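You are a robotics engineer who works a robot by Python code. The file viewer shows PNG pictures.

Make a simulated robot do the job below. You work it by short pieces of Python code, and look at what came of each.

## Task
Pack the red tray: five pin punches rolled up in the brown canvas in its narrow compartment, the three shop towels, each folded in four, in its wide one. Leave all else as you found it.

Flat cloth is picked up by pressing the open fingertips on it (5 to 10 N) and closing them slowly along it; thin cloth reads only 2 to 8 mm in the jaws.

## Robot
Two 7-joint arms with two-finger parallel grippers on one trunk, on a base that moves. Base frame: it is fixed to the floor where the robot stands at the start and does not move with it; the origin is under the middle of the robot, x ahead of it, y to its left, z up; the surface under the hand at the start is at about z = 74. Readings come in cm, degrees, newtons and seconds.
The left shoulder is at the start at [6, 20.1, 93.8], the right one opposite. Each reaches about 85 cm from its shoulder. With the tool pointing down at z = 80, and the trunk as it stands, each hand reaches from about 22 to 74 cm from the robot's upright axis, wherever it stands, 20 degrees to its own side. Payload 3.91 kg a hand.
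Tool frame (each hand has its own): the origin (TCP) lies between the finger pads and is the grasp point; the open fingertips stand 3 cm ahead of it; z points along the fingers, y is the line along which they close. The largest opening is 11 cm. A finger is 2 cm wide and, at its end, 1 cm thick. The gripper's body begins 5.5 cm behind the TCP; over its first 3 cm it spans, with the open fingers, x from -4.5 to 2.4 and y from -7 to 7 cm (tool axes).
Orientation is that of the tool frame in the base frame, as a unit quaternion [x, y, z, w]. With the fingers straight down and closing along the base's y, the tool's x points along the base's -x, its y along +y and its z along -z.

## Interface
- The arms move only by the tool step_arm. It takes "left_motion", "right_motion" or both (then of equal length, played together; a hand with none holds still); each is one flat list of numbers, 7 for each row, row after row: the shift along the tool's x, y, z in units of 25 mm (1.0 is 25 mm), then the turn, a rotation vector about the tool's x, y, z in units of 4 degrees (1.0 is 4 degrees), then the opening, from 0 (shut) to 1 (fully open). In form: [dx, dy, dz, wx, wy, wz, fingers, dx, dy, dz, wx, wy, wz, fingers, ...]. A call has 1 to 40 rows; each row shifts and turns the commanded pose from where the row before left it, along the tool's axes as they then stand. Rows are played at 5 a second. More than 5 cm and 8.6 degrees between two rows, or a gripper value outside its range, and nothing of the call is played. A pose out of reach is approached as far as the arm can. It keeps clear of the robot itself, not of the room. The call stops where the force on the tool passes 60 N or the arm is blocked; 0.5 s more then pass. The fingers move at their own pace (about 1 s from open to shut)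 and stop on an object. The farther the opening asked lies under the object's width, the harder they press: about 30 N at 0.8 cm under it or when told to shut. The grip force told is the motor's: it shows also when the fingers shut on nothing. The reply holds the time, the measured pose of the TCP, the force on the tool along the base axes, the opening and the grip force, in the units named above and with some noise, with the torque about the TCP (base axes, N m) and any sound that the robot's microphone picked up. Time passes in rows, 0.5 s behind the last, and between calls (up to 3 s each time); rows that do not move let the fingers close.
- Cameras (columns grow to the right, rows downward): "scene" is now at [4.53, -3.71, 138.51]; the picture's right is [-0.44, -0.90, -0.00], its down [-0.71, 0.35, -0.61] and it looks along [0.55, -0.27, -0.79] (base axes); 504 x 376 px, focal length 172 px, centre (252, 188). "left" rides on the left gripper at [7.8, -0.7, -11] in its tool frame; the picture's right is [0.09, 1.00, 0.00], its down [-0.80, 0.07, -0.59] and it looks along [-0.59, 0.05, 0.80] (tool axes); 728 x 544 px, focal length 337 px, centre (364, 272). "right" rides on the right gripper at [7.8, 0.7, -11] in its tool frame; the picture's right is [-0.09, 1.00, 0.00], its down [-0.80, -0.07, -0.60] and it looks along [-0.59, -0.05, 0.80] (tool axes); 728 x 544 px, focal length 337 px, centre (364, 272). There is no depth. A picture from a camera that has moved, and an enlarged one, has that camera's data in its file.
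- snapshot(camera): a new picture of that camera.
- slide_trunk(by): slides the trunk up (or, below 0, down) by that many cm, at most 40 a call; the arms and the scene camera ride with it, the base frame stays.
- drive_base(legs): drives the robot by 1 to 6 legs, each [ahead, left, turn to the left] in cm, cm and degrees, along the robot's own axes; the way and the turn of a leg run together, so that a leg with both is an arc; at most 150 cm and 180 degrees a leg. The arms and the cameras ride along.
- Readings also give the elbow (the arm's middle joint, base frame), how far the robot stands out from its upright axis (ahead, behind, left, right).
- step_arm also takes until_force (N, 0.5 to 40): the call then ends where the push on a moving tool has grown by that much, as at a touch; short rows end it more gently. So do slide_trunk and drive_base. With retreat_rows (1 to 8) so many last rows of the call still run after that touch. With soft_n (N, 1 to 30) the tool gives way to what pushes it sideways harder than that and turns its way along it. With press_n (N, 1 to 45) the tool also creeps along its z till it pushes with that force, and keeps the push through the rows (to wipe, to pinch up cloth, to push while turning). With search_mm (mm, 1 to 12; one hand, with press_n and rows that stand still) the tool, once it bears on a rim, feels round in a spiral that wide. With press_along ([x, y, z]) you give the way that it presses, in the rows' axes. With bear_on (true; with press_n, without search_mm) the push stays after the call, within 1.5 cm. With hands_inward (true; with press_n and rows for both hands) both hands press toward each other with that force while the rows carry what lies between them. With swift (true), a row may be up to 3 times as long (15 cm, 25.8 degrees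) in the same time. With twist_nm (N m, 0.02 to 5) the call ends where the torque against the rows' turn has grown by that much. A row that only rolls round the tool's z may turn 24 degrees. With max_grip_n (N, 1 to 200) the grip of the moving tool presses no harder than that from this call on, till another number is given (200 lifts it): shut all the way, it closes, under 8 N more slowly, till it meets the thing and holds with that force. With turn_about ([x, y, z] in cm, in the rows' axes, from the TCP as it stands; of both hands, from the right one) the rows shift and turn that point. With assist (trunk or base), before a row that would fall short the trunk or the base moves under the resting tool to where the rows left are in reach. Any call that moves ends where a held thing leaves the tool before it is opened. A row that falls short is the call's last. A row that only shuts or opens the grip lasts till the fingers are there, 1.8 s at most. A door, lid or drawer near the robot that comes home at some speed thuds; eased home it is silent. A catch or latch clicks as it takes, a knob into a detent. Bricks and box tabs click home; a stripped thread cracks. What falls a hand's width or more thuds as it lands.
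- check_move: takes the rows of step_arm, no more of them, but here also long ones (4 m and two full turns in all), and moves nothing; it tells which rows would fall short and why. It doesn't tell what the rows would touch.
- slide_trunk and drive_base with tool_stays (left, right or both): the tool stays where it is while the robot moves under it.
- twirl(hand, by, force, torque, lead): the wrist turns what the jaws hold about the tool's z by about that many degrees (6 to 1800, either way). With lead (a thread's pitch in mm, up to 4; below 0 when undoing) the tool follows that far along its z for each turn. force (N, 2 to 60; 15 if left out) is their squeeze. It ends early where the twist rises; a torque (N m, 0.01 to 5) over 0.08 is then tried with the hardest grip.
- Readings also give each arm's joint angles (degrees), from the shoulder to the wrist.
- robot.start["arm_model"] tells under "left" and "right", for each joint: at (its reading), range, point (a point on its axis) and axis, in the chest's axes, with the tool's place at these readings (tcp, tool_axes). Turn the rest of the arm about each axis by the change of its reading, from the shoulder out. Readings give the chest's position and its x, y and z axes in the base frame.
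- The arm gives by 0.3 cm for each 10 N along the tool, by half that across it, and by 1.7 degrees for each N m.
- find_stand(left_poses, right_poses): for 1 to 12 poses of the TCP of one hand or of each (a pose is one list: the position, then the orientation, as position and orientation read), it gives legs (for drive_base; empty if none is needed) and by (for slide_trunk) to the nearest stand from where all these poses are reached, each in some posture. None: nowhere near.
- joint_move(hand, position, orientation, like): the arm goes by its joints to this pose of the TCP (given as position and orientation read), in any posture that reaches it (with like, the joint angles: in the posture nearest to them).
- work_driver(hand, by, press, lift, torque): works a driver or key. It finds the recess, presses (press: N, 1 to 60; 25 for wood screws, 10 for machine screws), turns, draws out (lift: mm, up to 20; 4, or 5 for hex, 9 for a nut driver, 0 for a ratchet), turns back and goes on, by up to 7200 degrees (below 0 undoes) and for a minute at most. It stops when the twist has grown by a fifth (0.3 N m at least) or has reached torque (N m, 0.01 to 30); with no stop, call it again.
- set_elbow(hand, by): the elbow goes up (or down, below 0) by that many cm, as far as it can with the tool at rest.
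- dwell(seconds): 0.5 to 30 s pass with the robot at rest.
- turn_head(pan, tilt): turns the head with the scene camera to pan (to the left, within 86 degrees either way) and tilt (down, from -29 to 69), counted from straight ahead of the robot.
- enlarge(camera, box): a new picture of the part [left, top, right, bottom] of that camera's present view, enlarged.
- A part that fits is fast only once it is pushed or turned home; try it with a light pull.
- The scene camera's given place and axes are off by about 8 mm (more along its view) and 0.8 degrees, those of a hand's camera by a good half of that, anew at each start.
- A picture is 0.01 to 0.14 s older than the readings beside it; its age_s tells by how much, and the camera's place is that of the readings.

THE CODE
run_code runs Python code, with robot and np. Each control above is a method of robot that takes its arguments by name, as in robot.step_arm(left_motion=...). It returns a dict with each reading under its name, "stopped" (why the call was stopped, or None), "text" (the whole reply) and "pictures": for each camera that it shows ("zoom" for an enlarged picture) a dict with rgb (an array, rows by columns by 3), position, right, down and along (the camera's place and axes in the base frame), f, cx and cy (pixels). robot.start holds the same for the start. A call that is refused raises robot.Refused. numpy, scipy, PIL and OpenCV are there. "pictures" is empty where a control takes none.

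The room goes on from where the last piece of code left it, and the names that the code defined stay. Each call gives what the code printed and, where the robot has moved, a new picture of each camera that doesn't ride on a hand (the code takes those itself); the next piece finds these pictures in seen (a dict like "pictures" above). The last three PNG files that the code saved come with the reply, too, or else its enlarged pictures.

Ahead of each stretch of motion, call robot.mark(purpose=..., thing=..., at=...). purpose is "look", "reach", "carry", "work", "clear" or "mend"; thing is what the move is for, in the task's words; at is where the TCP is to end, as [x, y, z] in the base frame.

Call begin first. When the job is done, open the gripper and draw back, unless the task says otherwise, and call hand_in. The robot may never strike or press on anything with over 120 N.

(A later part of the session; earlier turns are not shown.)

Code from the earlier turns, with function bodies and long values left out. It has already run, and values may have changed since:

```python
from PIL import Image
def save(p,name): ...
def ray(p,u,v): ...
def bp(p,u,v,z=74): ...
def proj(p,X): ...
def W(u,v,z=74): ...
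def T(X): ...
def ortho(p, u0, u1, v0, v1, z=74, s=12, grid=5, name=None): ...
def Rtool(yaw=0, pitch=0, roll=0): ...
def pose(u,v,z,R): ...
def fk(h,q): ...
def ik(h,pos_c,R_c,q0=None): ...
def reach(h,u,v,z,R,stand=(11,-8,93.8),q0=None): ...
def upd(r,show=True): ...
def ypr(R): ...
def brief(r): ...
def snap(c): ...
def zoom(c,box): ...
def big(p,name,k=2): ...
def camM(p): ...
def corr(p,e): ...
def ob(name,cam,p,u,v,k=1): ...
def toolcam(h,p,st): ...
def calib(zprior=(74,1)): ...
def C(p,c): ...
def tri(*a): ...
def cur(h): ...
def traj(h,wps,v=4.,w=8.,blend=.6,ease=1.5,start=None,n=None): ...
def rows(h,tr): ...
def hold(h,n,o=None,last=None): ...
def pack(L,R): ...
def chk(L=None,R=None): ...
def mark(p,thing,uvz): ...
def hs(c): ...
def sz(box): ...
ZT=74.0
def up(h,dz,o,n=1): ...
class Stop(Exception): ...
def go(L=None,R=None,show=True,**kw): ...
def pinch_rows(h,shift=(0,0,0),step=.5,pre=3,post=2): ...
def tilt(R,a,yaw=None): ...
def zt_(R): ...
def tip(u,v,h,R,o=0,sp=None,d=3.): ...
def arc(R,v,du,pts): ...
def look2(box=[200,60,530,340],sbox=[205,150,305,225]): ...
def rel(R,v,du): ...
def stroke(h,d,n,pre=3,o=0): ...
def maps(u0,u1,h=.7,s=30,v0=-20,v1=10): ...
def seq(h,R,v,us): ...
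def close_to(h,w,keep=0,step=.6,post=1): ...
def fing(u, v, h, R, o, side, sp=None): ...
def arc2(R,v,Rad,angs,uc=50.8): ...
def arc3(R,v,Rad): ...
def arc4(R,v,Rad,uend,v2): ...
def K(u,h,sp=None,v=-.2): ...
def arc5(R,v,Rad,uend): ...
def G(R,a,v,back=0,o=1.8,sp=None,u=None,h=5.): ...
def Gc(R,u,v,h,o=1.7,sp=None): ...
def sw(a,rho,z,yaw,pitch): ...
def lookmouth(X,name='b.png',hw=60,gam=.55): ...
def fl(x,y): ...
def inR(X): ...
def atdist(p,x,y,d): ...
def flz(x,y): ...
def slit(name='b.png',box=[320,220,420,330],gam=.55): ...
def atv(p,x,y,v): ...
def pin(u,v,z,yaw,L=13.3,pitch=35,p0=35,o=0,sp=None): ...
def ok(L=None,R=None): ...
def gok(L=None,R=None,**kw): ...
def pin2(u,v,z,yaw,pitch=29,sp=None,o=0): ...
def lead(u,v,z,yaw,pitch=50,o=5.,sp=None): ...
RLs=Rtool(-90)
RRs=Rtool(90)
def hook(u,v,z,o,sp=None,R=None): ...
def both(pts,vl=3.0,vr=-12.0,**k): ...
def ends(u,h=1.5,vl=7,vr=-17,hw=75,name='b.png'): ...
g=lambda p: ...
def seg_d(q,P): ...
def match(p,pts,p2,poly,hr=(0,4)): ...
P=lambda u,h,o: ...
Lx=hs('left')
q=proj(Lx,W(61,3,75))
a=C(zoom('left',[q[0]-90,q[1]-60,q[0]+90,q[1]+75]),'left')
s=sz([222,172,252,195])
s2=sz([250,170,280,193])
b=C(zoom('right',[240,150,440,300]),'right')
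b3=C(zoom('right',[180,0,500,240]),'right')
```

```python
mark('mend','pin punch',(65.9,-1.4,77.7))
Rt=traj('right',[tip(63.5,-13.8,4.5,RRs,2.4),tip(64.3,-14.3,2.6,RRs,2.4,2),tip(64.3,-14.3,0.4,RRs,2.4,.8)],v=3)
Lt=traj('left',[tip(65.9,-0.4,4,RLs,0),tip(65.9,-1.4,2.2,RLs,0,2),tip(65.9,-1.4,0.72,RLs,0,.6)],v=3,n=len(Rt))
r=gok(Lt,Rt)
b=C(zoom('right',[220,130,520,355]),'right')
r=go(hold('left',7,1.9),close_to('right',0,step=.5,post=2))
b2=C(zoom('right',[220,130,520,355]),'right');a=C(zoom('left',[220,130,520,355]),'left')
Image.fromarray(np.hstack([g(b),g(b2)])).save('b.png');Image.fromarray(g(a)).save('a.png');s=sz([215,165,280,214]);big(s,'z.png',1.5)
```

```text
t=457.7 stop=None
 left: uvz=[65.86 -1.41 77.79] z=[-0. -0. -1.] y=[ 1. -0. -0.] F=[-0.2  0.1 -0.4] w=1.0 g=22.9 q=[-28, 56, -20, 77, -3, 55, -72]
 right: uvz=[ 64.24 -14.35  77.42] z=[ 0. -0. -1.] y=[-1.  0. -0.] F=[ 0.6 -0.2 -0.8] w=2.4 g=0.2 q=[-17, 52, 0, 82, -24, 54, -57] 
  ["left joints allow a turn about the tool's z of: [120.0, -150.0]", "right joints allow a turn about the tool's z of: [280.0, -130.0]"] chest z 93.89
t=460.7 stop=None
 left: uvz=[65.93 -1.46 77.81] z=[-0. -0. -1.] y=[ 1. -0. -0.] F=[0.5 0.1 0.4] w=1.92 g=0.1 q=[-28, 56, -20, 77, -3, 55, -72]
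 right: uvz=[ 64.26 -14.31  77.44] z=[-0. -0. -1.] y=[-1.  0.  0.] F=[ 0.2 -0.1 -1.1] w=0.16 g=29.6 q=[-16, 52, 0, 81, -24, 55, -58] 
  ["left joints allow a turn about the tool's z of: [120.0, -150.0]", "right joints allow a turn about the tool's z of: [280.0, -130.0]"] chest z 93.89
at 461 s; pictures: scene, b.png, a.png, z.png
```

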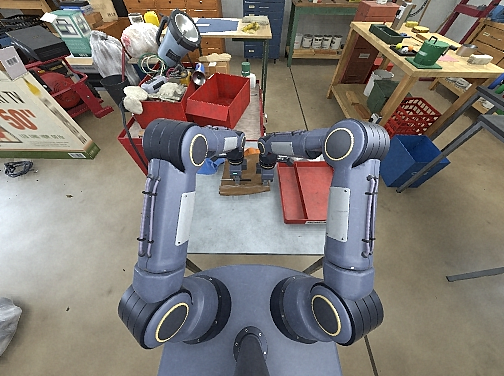

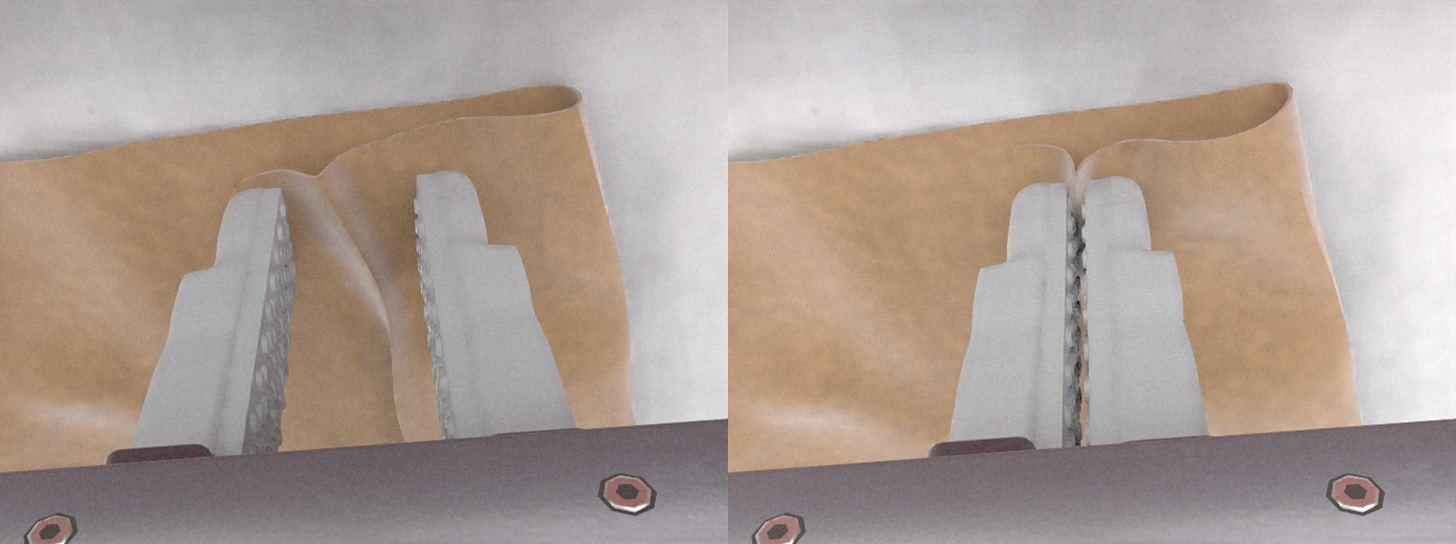

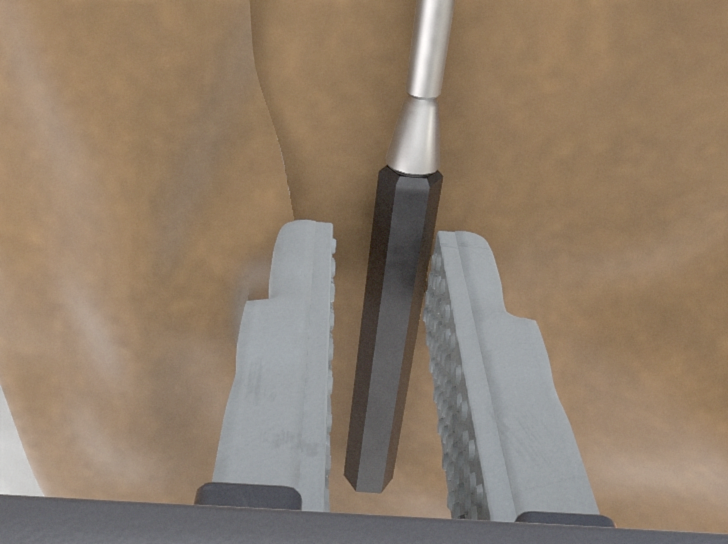

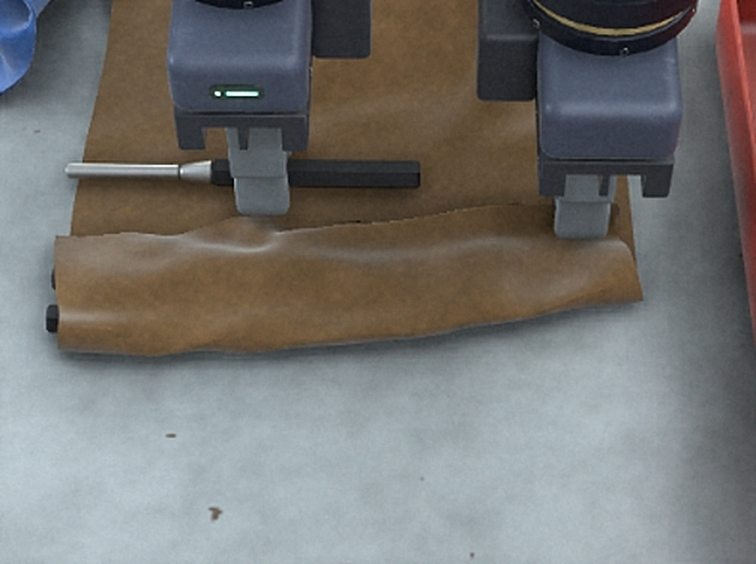

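```python
mark('mend','brown canvas',(60,-14,83))
Rt=traj('right',[tip(63.3,-14.3,3.5,RRs,0),tip(60.3,-14.2,6.0,tilt(RRs,5,0),0)],v=1.6)
Lt=traj('left',[tip(65.9,-1.4,3.5,RLs,1.9),tip(63.0,1.5,7.5,RLs,3.5)],n=len(Rt))
r=gok(Lt,Rt)
Lx=hs('left');Rx=hs('right')
Image.fromarray(np.hstack([g(Lx),g(Rx)])).save('b.png');s=sz([215,165,280,214]);big(s,'z.png',1.5)
```

```text
t=462.6 stop=None
 left: uvz=[62.95  1.52 84.45] z=[ 0. -0. -1.] y=[1. 0. 0.] F=[ 0.2 -0.   0.2] w=3.4 g=0.0 q=[-30, 44, -21, 84, -6, 59, -73]
 right: uvz=[ 60.07 -14.25  82.95] z=[ 0.09  0.   -1.  ] y=[-1.   -0.   -0.09] F=[ 0.4 -0.  -1.3] w=0.16 g=29.6 q=[-21, 40, 0, 94, -26, 52, -52] 
  ["left joints allow a turn about the tool's z of: [120.0, -290.0]", "right joints allow a turn about the tool's z of: [290.0, -140.0]"] chest z 93.89
at 463 s; pictures: scene, b.png, z.png
```

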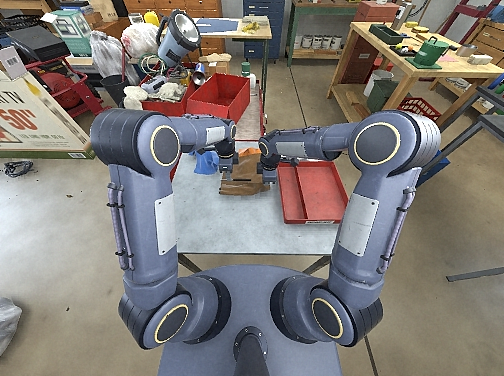

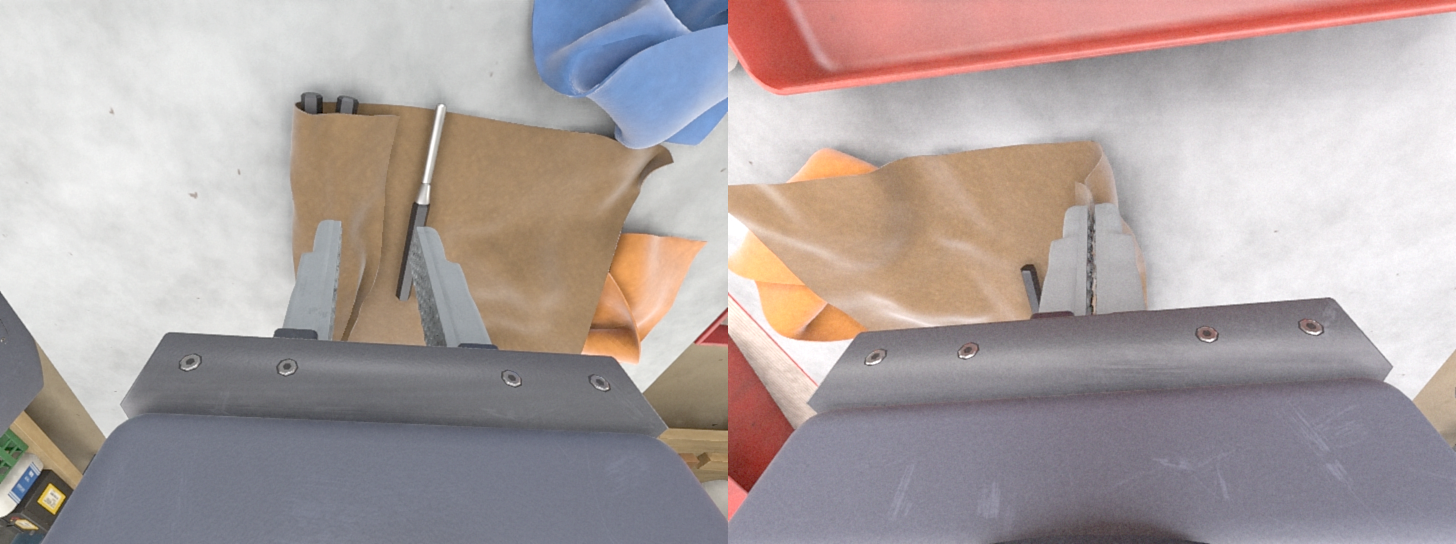

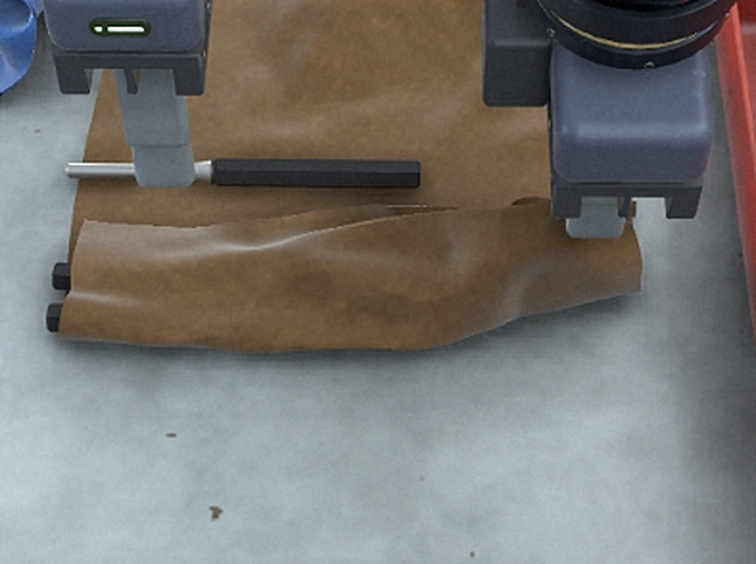

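```python
a=C(zoom('left',[220,100,540,340]),'left');Image.fromarray(g(a)).resize((1092,816)).save('b.png')
```

```text
at 463 s; pictures: b.png
```

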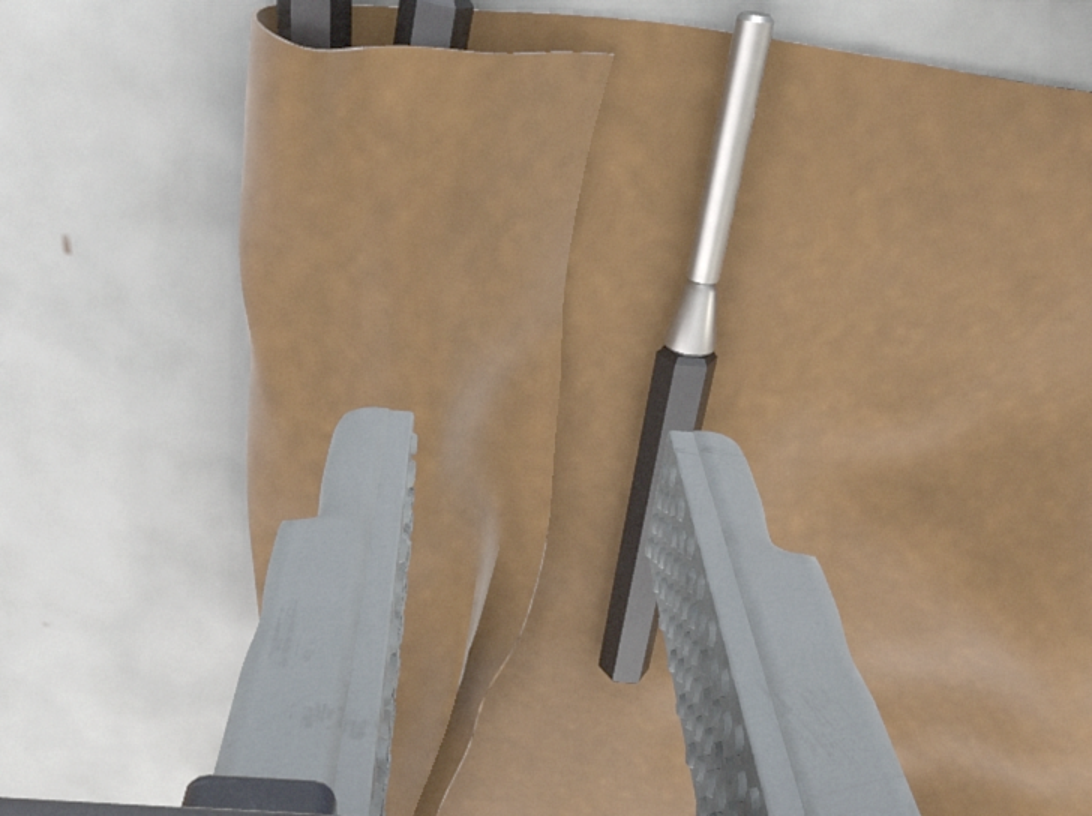

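```python
S=np.array([(84,221),(140,224),(200,227),(250,219),(310,209),(380,205),(440,207),(500,205)])/1.5
match(a,np.array([(612,55),(590,160),(570,250),(560,370),(552,490),(540,580),(515,650),(478,715),(440,800)])/1.5,s,S,hr=(0,7))
print('ridge');match(a,np.array([(450,430),(490,540),(470,650),(440,745)])/1.5,s,np.array([(200,245),(260,246),(310,231),(370,220),(440,210)])/1.5,hr=(0,7))
```

```text
(np.float64(408.0), np.float64(36.666666666666664)) [64.26  5.59 74.  ] 1.9
(np.float64(393.3333333333333), np.float64(106.66666666666667)) [64.12  3.78 74.  ] 1.4
(np.float64(380.0), np.float64(166.66666666666666)) [63.96  2.07 74.  ] 0.5
(np.float64(373.3333333333333), np.float64(246.66666666666666)) [64.05 -0.35 74.22] 0.1
(np.float64(368.0), np.float64(326.6666666666667)) [64.15 -2.85 74.8 ] 0.0
(np.float64(360.0), np.float64(386.6666666666667)) [64.11 -4.97 75.16] 0.0
(np.float64(343.3333333333333), np.float64(433.3333333333333)) [63.68 -6.44 75.84] 0.0
(np.float64(318.6666666666667), np.float64(476.6666666666667)) [62.94 -7.6  76.78] 0.1
(np.float64(293.3333333333333), np.float64(533.3333333333334)) [62.23 -9.34 77.76] 0.1
ridge
(np.float64(300.0), np.float64(286.6666666666667)) [61.89 -1.21 75.48] 0.1
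(np.float64(326.6666666666667), np.float64(360.0)) [62.91 -3.89 75.3 ] 0.0
(np.float64(313.3333333333333), np.float64(433.3333333333333)) [62.65 -6.13 76.32] 0.1
(np.float64(293.3333333333333), np.float64(496.6666666666667)) [62.13 -7.91 77.48] 0.0
at 463 s; pictures: none, as the robot has not moved
```

```python
mark('mend','brown canvas',(54,-14,81))
Rt=traj('right',[tip(57,-14.2,5.8,tilt(RRs,8,0),0),tip(53.8,-14.2,4.2,tilt(RRs,12,0),0)],v=1.8)
r=gok(None,Rt)
a=C(zoom('left',[180,80,540,350]),'left');Image.fromarray(g(a)).resize((1092,816)).save('b.png');s=sz([215,170,280,219]);big(s,'z.png',1.5)
```

```text
t=464.2 stop=None
 left: uvz=[62.95  1.52 84.43] z=[ 0. -0. -1.] y=[1. 0. 0.] F=[0.4 0.1 0.3] w=3.4 g=0.1 q=[-30, 44, -21, 84, -6, 59, -73]
 right: uvz=[ 53.1  -14.17  81.16] z=[ 0.21  0.   -0.98] y=[-0.98  0.   -0.21] F=[ 0.3  0.2 -1. ] w=0.16 g=29.6 q=[-31, 33, -6, 114, -36, 36, -36] 
  ["right joints allow a turn about the tool's z of: [290.0, -150.0]"] chest z 93.89
at 464 s; pictures: scene, b.png, z.png
```

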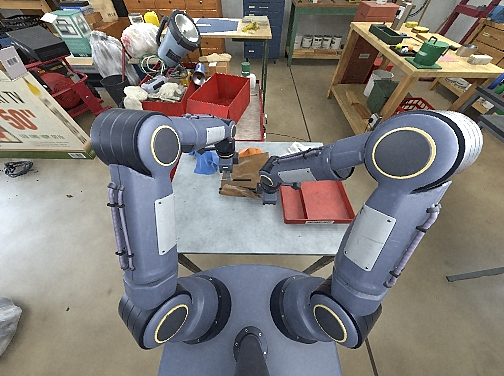

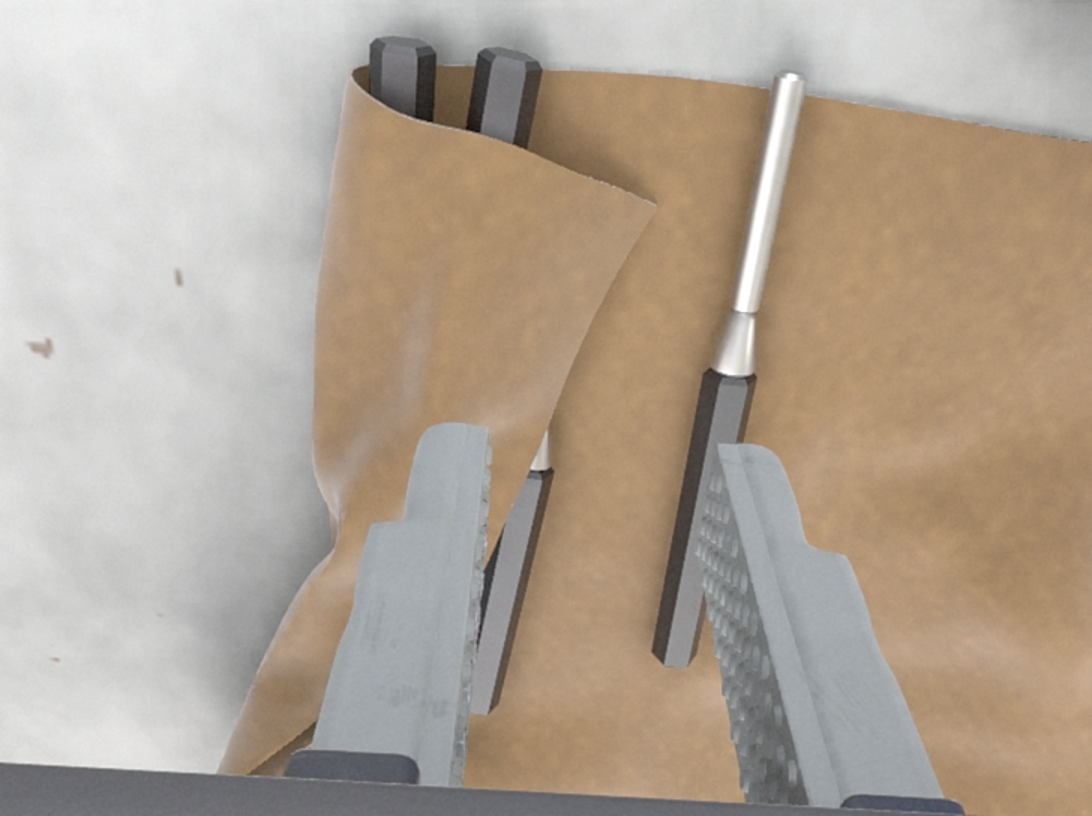

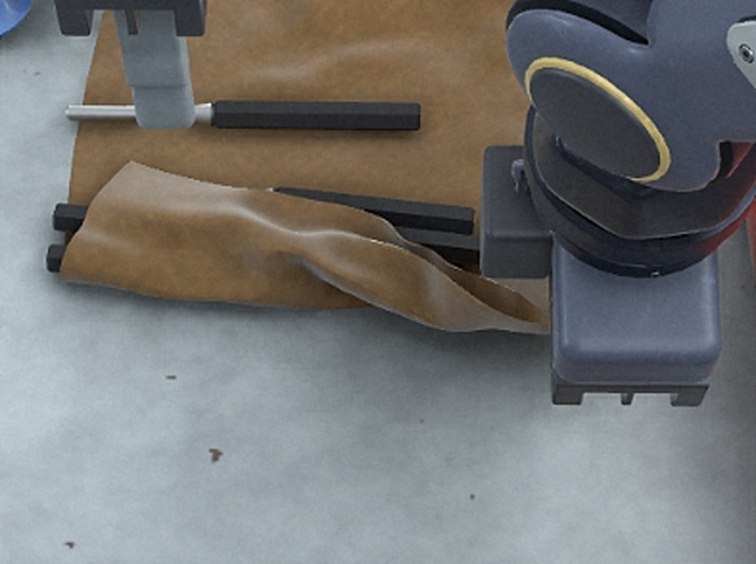

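```python
k=1/1.5
print('corner',tri((a,655*k,204*k),(s,131*k,161*k)))
S=np.array([(131,161),(165,177),(220,186),(275,190),(330,201),(375,212),(400,232),(440,255)])/1.5
match(a,np.array([(620,260),(585,340),(552,420),(520,490),(490,560)])/1.5,s,S,hr=(0,5))
print('side');match(a,np.array([(600,178),(530,146),(470,131),(400,112),(360,85)])/1.5,s,np.array([(131,161),(105,188),(88,205),(78,230),(66,250),(62,272)])/1.5,hr=(0,5))
print('A',tri((a,402*k,45*k),(s,50*k,257*k)),'B',tri((a,508*k,55*k),(s,57*k,217*k)),'C',tri((a,482*k,705*k),(s,472*k,221*k)),'Cneck',tri((a,540*k,470*k),(s,277*k,196*k)),'5th',tri((a,671*k,658*k),(s,419*k,116*k)),tri((a,789*k,78*k),(s,68*k,113*k)))
Rx=hs('right');Image.fromarray(g(Rx)).save('a.png')
```

```text
corner (array([64.22,  3.93, 74.2 ]), np.float64(0.12))
(np.float64(413.3333333333333), np.float64(173.33333333333334)) [63.73  2.56 74.  ] 3.5
(np.float64(390.0), np.float64(226.66666666666666)) [63.17  0.7  74.  ] 0.7
(np.float64(368.0), np.float64(280.0)) [62.57 -1.08 74.52] 0.0
(np.float64(346.6666666666667), np.float64(326.6666666666667)) [61.95 -2.69 75.06] 0.0
(np.float64(326.6666666666667), np.float64(373.3333333333333)) [61.34 -4.62 75.24] 0.1
side
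(np.float64(400.0), np.float64(118.66666666666667)) [63.08  4.38 74.7 ] 0.1
(np.float64(353.3333333333333), np.float64(97.33333333333333)) [61.66  4.99 75.24] 0.0
(np.float64(313.3333333333333), np.float64(87.33333333333333)) [60.55  5.28 75.76] 0.0
(np.float64(266.6666666666667), np.float64(74.66666666666667)) [59.3   5.53 75.92] 0.1
(np.float64(240.0), np.float64(56.666666666666664)) [58.57  5.87 75.68] 0.0
A (array([59.15,  6.54, 74.7 ]), np.float64(0.14)) B (array([61.09,  6.51, 74.64]), np.float64(0.12)) C (array([61.2 , -9.87, 74.62]), np.float64(0.19)) Cneck (array([62.26, -2.14, 74.71]), np.float64(0.2)) 5th (array([66.24, -7.69, 74.78]), np.float64(0.11)) (array([66.3 ,  6.6 , 74.69]), np.float64(0.17))
at 464 s; pictures: a.png
```

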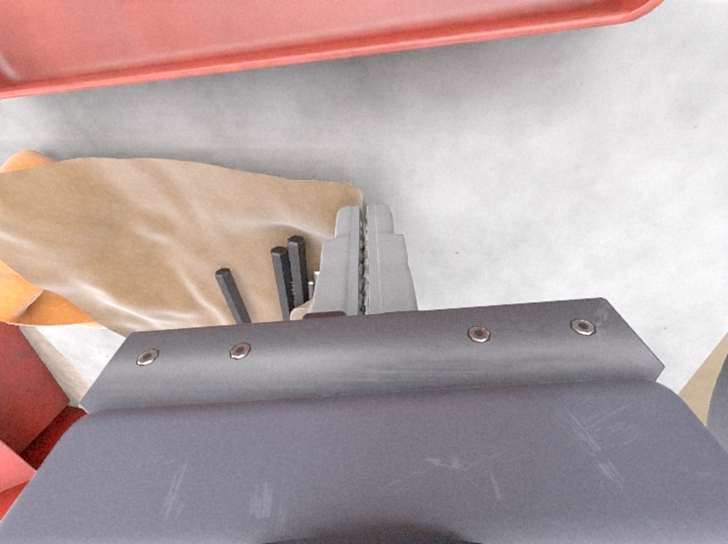

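```python
mark('mend','pin punches',(60.1,4.4,77.4))
Lt=traj('left',[tip(60.6,7.6,4.5,RLs,0.9),tip(60.15,8.2,1.6,RLs,0.9,2),tip(60.15,8.1,0.4,RLs,0.9,1)],v=3,blend=.4)
r=gok(Lt,None)
a0=C(zoom('left',[220,130,520,355]),'left')
r=go(traj('left',[tip(60.05,4.3,0.4,RLs,0.9)],v=.5,ease=1),None,until_force=9)
a=C(zoom('left',[220,130,520,355]),'left');Image.fromarray(np.hstack([g(a0),g(a)])).save('b.png');s=sz([215,170,280,219]);big(s,'z.png',1.5)
Rx=C(zoom('right',[150,130,430,340]),'right');Image.fromarray(g(Rx)).save('a.png')
```

```text
t=466.0 stop=None
 left: uvz=[60.14  8.15 77.42] z=[-0. -0. -1.] y=[ 1. -0. -0.] F=[0.5 0.  0.5] w=0.96 g=0.1 q=[-23, 44, -23, 96, -6, 45, -80]
 right: uvz=[ 53.11 -14.16  81.17] z=[ 0.21 -0.   -0.98] y=[-0.98  0.   -0.21] F=[ 0.6  0.2 -1.1] w=0.16 g=29.6 q=[-30, 33, -6, 114, -36, 36, -36] 
  ["left joints allow a turn about the tool's z of: [120.0, -300.0]"] chest z 93.81
t=468.2 stop=None
 left: uvz=[60.04  4.3  77.38] z=[-0. -0. -1.] y=[ 1. -0. -0.] F=[1.  0.9 1.1] w=0.96 g=0.1 q=[-27, 46, -22, 95, -6, 46, -75]
 right: uvz=[ 53.11 -14.16  81.17] z=[ 0.21 -0.   -0.98] y=[-0.98  0.   -0.21] F=[ 0.6  0.2 -1.3] w=0.16 g=29.7 q=[-30, 33, -6, 114, -36, 36, -36] 
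  ["left joints allow a turn about the tool's z of: [130.0, -290.0]"] chest z 93.81
at 468 s; pictures: scene, b.png, z.png, a.png
```

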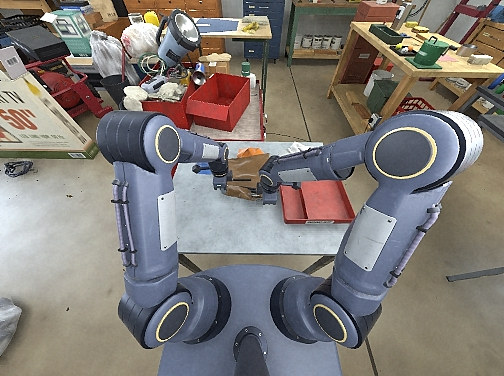

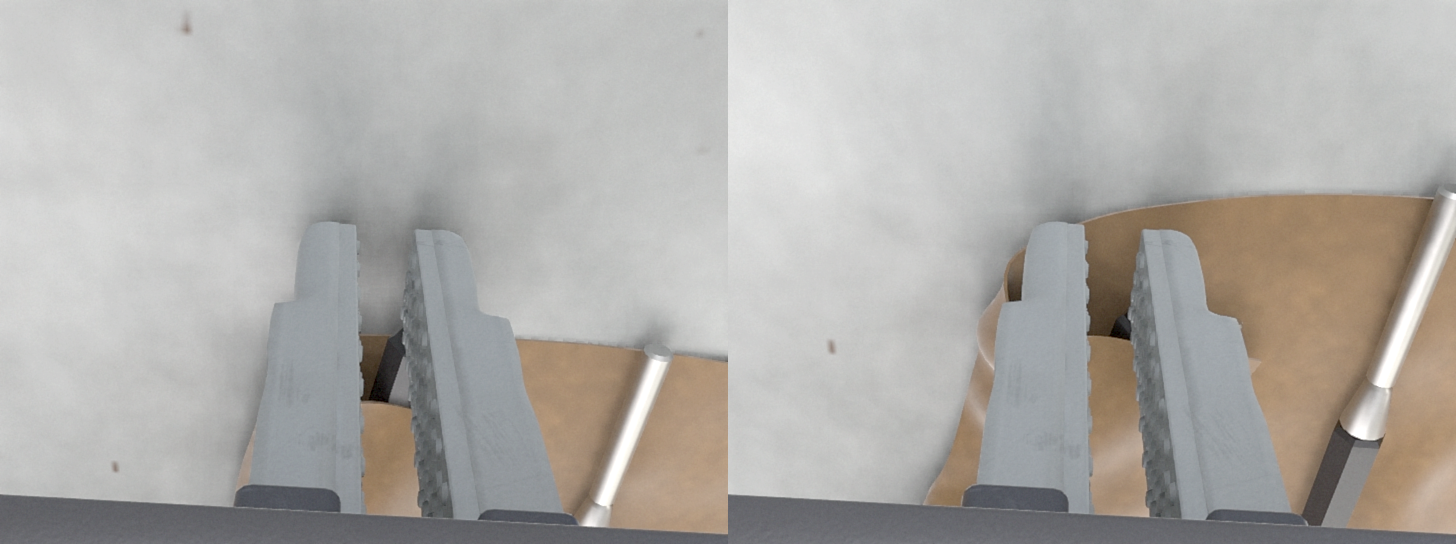

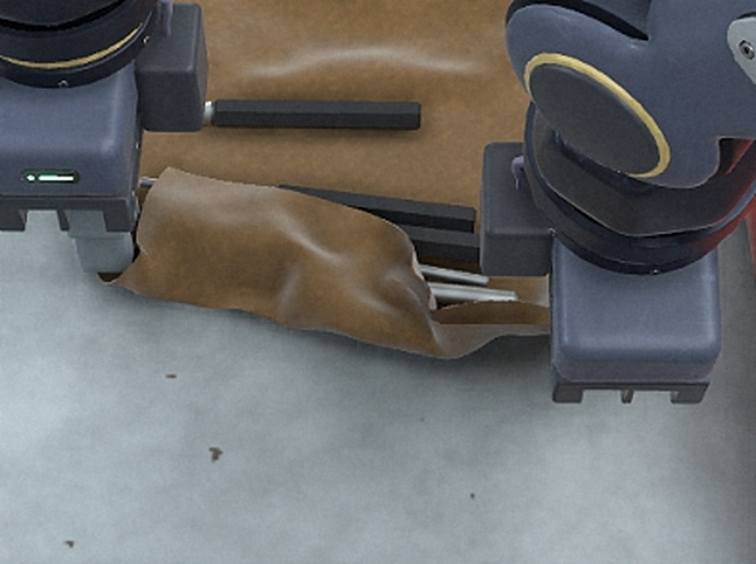

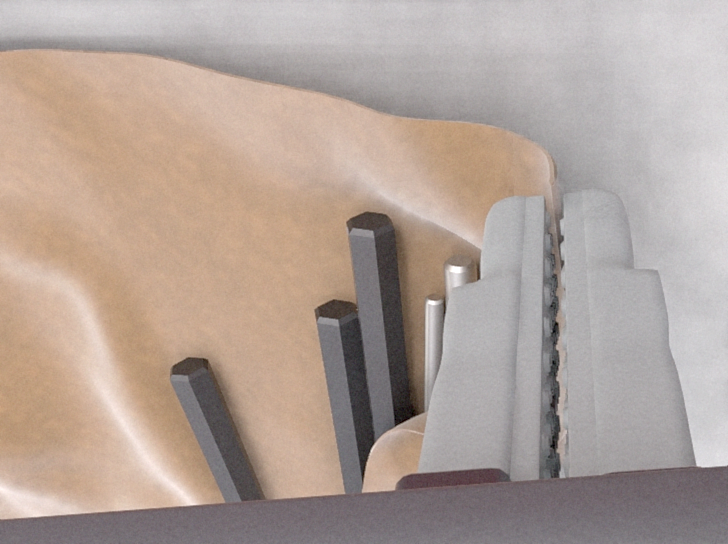

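```python
mark('reach','pin punch',(66.25,-0.3,77.5))
Rq=Rtool(-90,12)
Lt=traj('left',[tip(60.05,5.0,0.8,RLs,0.9,1),tip(60.3,5.2,3.6,RLs,1.2,2),tip(66.25,0.3,4.2,Rq,2.4)],v=3,blend=.4)
r=gok(Lt,None)
a=C(zoom('left',[160,60,540,345]),'left');Image.fromarray(g(a)).resize((1092,816)).save('b.png');s=sz([215,170,280,219]);big(s,'z.png',1.5)
```

```text
t=470.0 stop=None
 left: uvz=[66.28  0.96 81.16] z=[ 0.   -0.2  -0.98] y=[ 1.  0. -0.] F=[0.9 0.2 0.3] w=2.28 g=0.0 q=[-19, 48, -14, 78, 2, 56, -82]
 right: uvz=[ 53.11 -14.16  81.16] z=[ 0.21 -0.   -0.98] y=[-0.98  0.   -0.21] F=[ 0.5  0.2 -1.4] w=0.16 g=30.2 q=[-30, 33, -6, 114, -36, 36, -36] 
  ["left joints allow a turn about the tool's z of: [120.0, -290.0]"] chest z 93.81
at 470 s; pictures: scene, b.png, z.png
```

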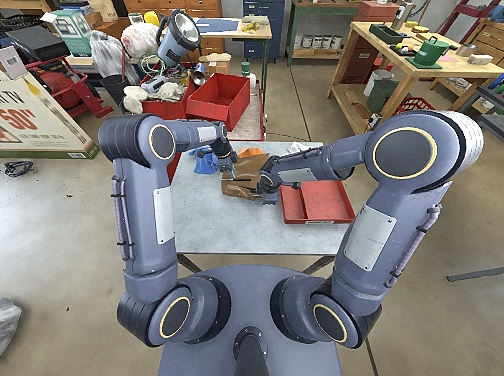

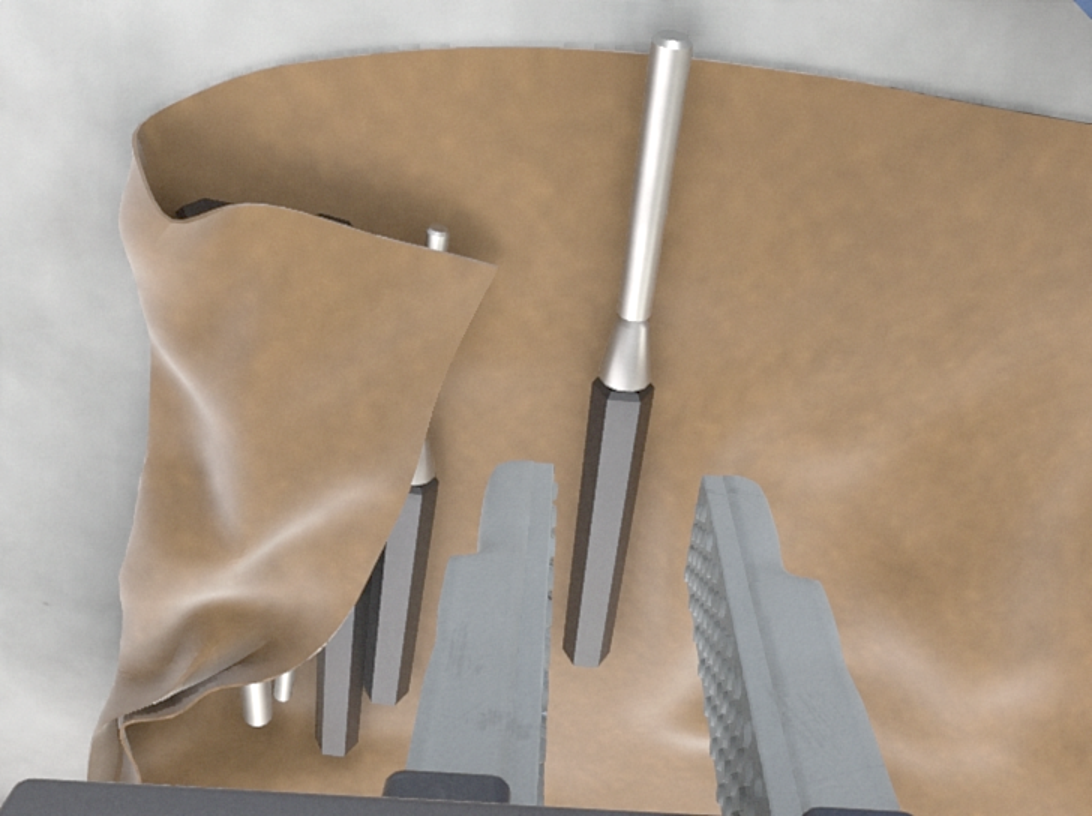

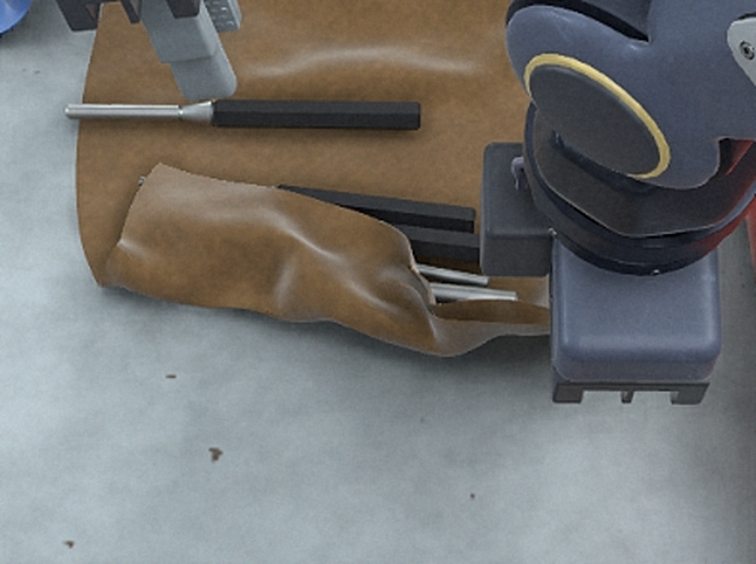

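```python
print('corner',tri((a,496*k,265*k),(s,162*k,163*k)))
S=np.array([(162,163),(185,174),(230,181),(278,186),(330,201),(375,212),(405,230),(418,265)])/1.5
match(a,np.array([(470,320),(445,380),(420,460),(390,540),(355,610),(310,657)])/1.5,s,S,hr=(0,5))
print('Ctip',tri((a,437*k,233*k),(s,141*k,180*k)),'Cneck',tri((a,418*k,487*k),(s,280*k,194*k)),'Cbutt',tri((a,388*k,697*k),(s,474*k,221*k)),'5th neck',tri((a,623*k,388*k),(s,213*k,113*k)),'5th butt',tri((a,584*k,658*k),(s,419*k,116*k)))
for n,x,y in[('A butt',200,205),('B butt',335,220),('A tip',258,718),('B tip',283,695),('D butt',335,748)]: print(n,T(bp(a,x*k,y*k,ZT+.7)).round(2))
```

```text
corner (array([63.86,  2.64, 74.48]), np.float64(0.1))
(np.float64(313.3333333333333), np.float64(213.33333333333334)) [63.42  1.15 74.06] 0.0
(np.float64(296.6666666666667), np.float64(253.33333333333334)) [62.96 -0.   74.42] 0.0
(np.float64(280.0), np.float64(306.6666666666667)) [62.45 -1.73 74.84] 0.1
(np.float64(260.0), np.float64(360.0)) [61.69 -4.05 74.9 ] 0.0
(np.float64(236.66666666666666), np.float64(406.6666666666667)) [60.78 -6.16 75.2 ] 0.0
(np.float64(206.66666666666666), np.float64(438.0)) [59.74 -7.18 75.9 ] 2.0
Ctip (array([62.84,  3.33, 74.75]), np.float64(0.15)) Cneck (array([62.25, -2.27, 74.83]), np.float64(0.21)) Cbutt (array([61.1 , -9.94, 74.74]), np.float64(0.21)) 5th neck (array([66.26,  0.66, 74.88]), np.float64(0.22)) 5th butt (array([66.24, -7.71, 74.81]), np.float64(0.18))
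A butt [58.99  3.29 74.7 ]
B butt [61.21  3.24 74.7 ]
A tip [ 57.5  -11.63  74.7 ]
B tip [ 58.36 -10.46  74.7 ]
D butt [ 59.5  -12.93  74.7 ]
at 470 s; pictures: none, as the robot has not moved
```

```python
mark('mend','pin punch',(63.2,-4.2,78.4))
r=gok(traj('left',[tip(66.25,-0.5,1.8,Rq,2.2),tip(66.25,-0.5,0.45,Rq,2.1,.8)],v=2),None)
r=go(close_to('left',0,step=.7,post=2),None,max_grip_n=22)
Rq2=Rtool(-97,12)
Lt=traj('left',[tip(66.2,-0.6,1.5,Rq,0,.7),tip(64.6,-3.4,1.75,Rtool(-95,12),0),tip(63.3,-4.3,1.6,Rq2,0,1)],v=1.5,w=4)
r=gok(Lt,None)
a=C(zoom('left',[160,60,540,345]),'left');Image.fromarray(g(a)).resize((1092,816)).save('b.png');s=sz([215,170,280,219]);big(s,'z.png',1.5)
```

```text
t=471.4 stop=None
 left: uvz=[6.624e+01 7.000e-02 7.742e+01] z=[ 0.   -0.21 -0.98] y=[1. 0. 0.] F=[ 0.7 -0.4  0.4] w=2.28 g=0.0 q=[-19, 52, -14, 80, 4, 50, -83]
 right: uvz=[ 53.11 -14.16  81.17] z=[ 0.21 -0.   -0.98] y=[-0.98  0.   -0.21] F=[ 0.6  0.2 -1.7] w=0.16 g=30.2 q=[-30, 33, -6, 114, -36, 36, -36] 
  ["left joints allow a turn about the tool's z of: [120.0, -290.0]"] chest z 93.76
t=473.3 stop=None
 left: uvz=[6.627e+01 6.000e-02 7.743e+01] z=[ 0.   -0.21 -0.98] y=[1. 0. 0.] F=[0.8 0.  0.5] w=1.16 g=16.4 q=[-19, 52, -14, 80, 4, 50, -83]
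 right: uvz=[ 53.12 -14.17  81.16] z=[ 0.21 -0.   -0.98] y=[-0.98  0.   -0.21] F=[ 0.7  0.2 -1.5] w=0.16 g=29.9 q=[-30, 33, -6, 114, -36, 36, -36] 
  ["left joints allow a turn about the tool's z of: [120.0, -290.0]"] chest z 93.76
t=475.1 stop=None
 left: uvz=[63.34 -3.73 78.48] z=[-0.03 -0.21 -0.98] y=[ 0.99 -0.12  0.  ] F=[ 0.9  0.  -0.4] w=1.16 g=16.1 q=[-23, 50, -12, 83, 2, 50, -84]
 right: uvz=[ 53.12 -14.17  81.16] z=[ 0.21 -0.   -0.98] y=[-0.98  0.   -0.21] F=[ 0.7  0.2 -1.5] w=0.16 g=30.4 q=[-30, 33, -6, 114, -36, 36, -36] 
  ["left joints allow a turn about the tool's z of: [120.0, -290.0]"] chest z 93.76
at 475 s; pictures: scene, b.png, z.png
```

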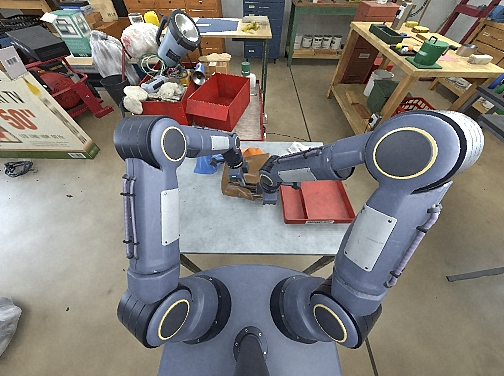

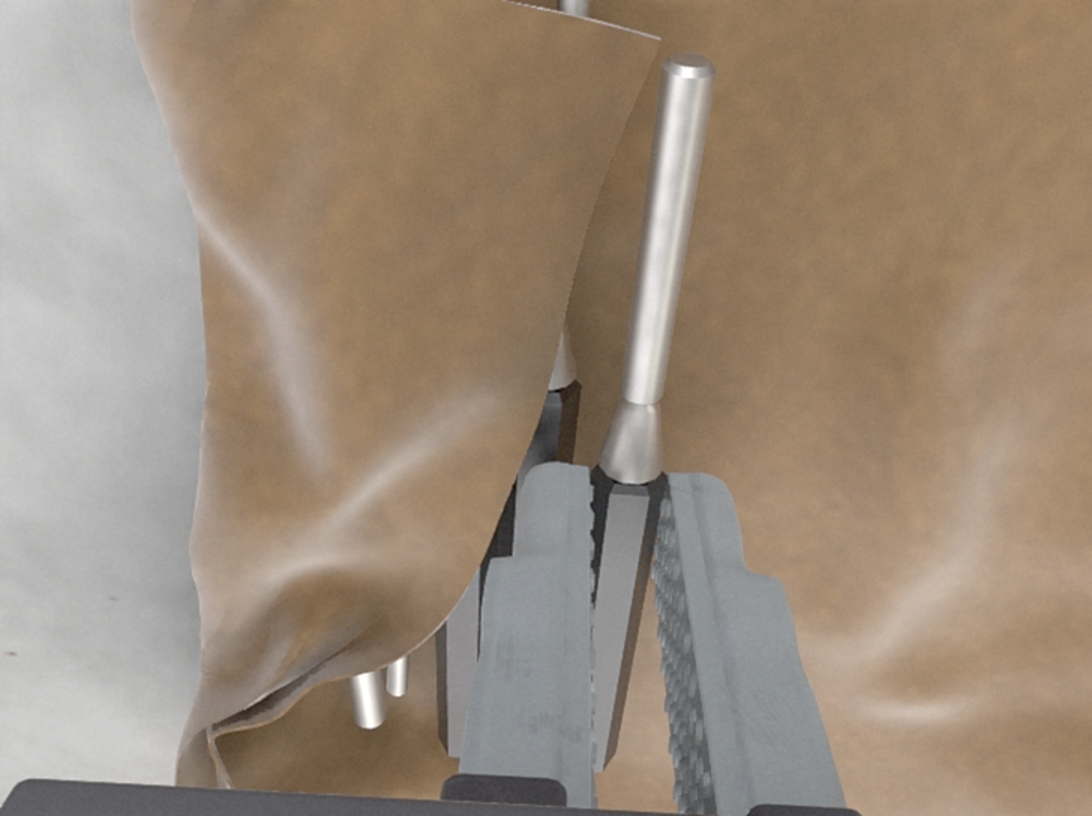

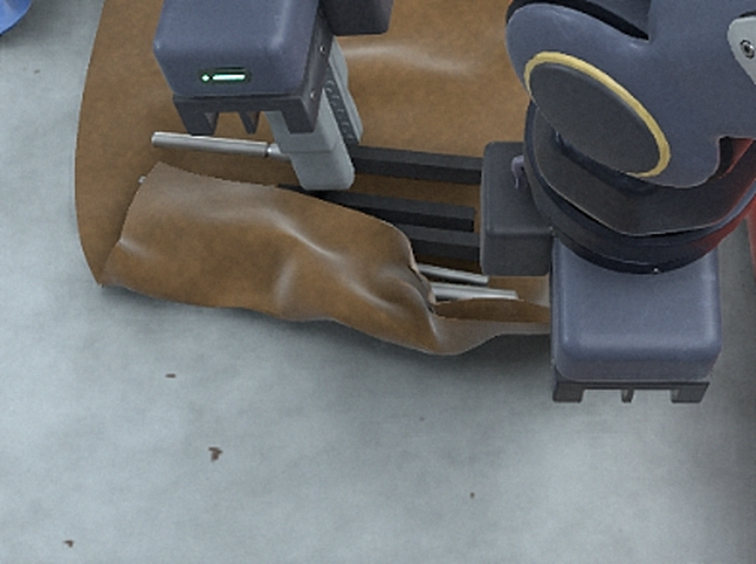

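```python
r=go(traj('left',[tip(63.25,-4.3,1.35,Rq2,0)],v=.15,ease=0),None,until_force=3,show=False)
print(cur('left')[0])
r=go(hold('left',3,1.9),None,show=False)
mark('clear','pin punch',(61,6,83))
r=gok(traj('left',[tip(63.3,-4.0,3.5,Rq2,2.0,1.5),tip(61.5,5.5,5.5,RLs,3.0)],v=3),None)
a=C(zoom('left',[200,110,520,350]),'left');Image.fromarray(g(a)).resize((1092,816)).save('b.png');s=sz([215,170,280,219]);big(s,'z.png',1.5)
```

```text
[63.3344337 -3.611995  78.38     ]
t=478.8 stop=None
 left: uvz=[61.46  5.54 82.45] z=[ 0.   -0.01 -1.  ] y=[1. 0. 0.] F=[ 0.7 -0.   0.3] w=2.96 g=0.0 q=[-28, 41, -23, 90, -6, 54, -77]
 right: uvz=[ 53.12 -14.17  81.16] z=[ 0.21 -0.   -0.98] y=[-0.98  0.   -0.21] F=[ 0.5  0.2 -1.6] w=0.16 g=29.9 q=[-30, 33, -6, 114, -36, 36, -36] 
  ["left joints allow a turn about the tool's z of: [120.0, -300.0]"] chest z 93.85
at 479 s; pictures: scene, b.png, z.png
```

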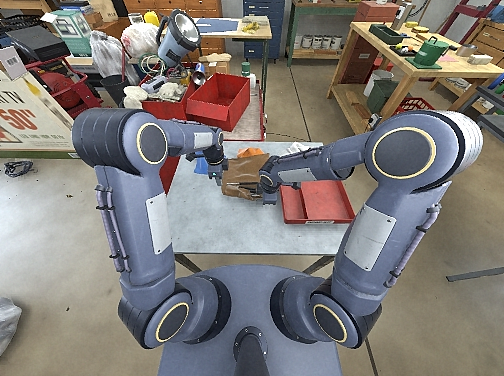

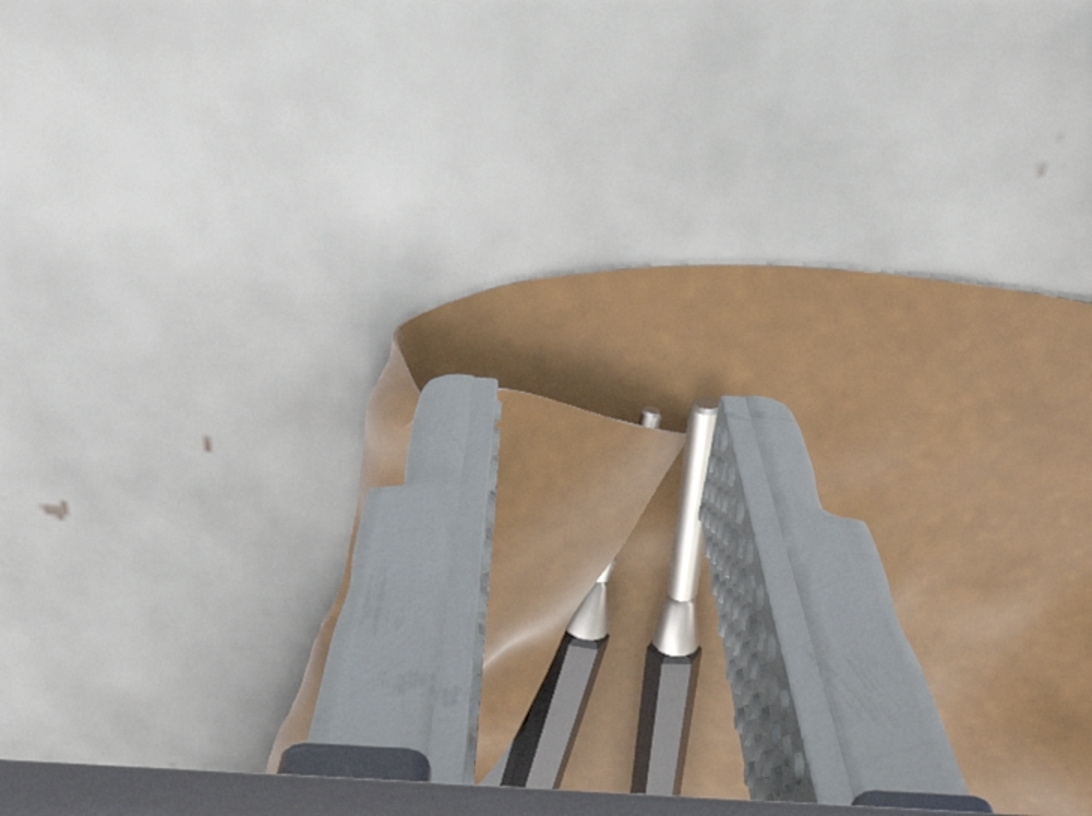

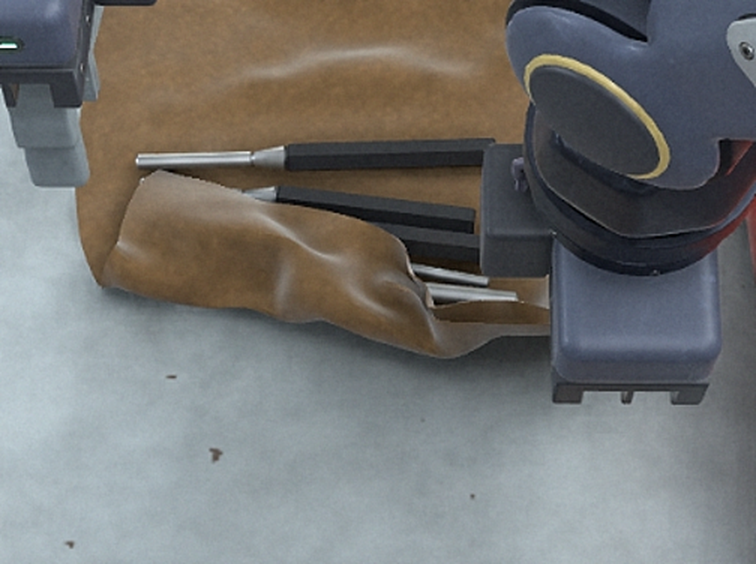

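```python
mark('work','brown canvas',(64,-15.6,80))
Rt=traj('right',[tip(56,-14.6,5.6,tilt(RRs,8,0),0),tip(59.5,-15.2,5.8,tilt(RRs,3,0),0),tip(63.8,-15.7,3.4,RRs,0)],v=1.8)
Lt=traj('left',[tip(61,-2.5,6.5,Rtool(-90,4),9.5)],n=len(Rt))
r=gok(Lt,Rt)
a=C(zoom('left',[140,60,560,375]),'left');b=C(zoom('right',[150,60,570,375]),'right');Image.fromarray(np.hstack([g(a),g(b)])).save('b.png');s=sz([215,170,280,219]);big(s,'z.png',1.5)
```

```text
t=481.0 stop=None
 left: uvz=[61.01 -2.36 83.46] z=[ 0.   -0.07 -1.  ] y=[1. 0. 0.] F=[1.1 0.2 0.3] w=9.44 g=0.1 q=[-33, 44, -19, 87, -3, 55, -70]
 right: uvz=[ 63.84 -15.7   80.37] z=[ 0. -0. -1.] y=[-1.  0. -0.] F=[ 0.5  0.3 -0.9] w=0.16 g=29.6 q=[-16, 48, 1, 83, -24, 58, -59] 
  ["left joints allow a turn about the tool's z of: [130.0, -290.0]", "right joints allow a turn about the tool's z of: [280.0, -130.0]"] chest z 93.85
at 481 s; pictures: scene, b.png, z.png
```

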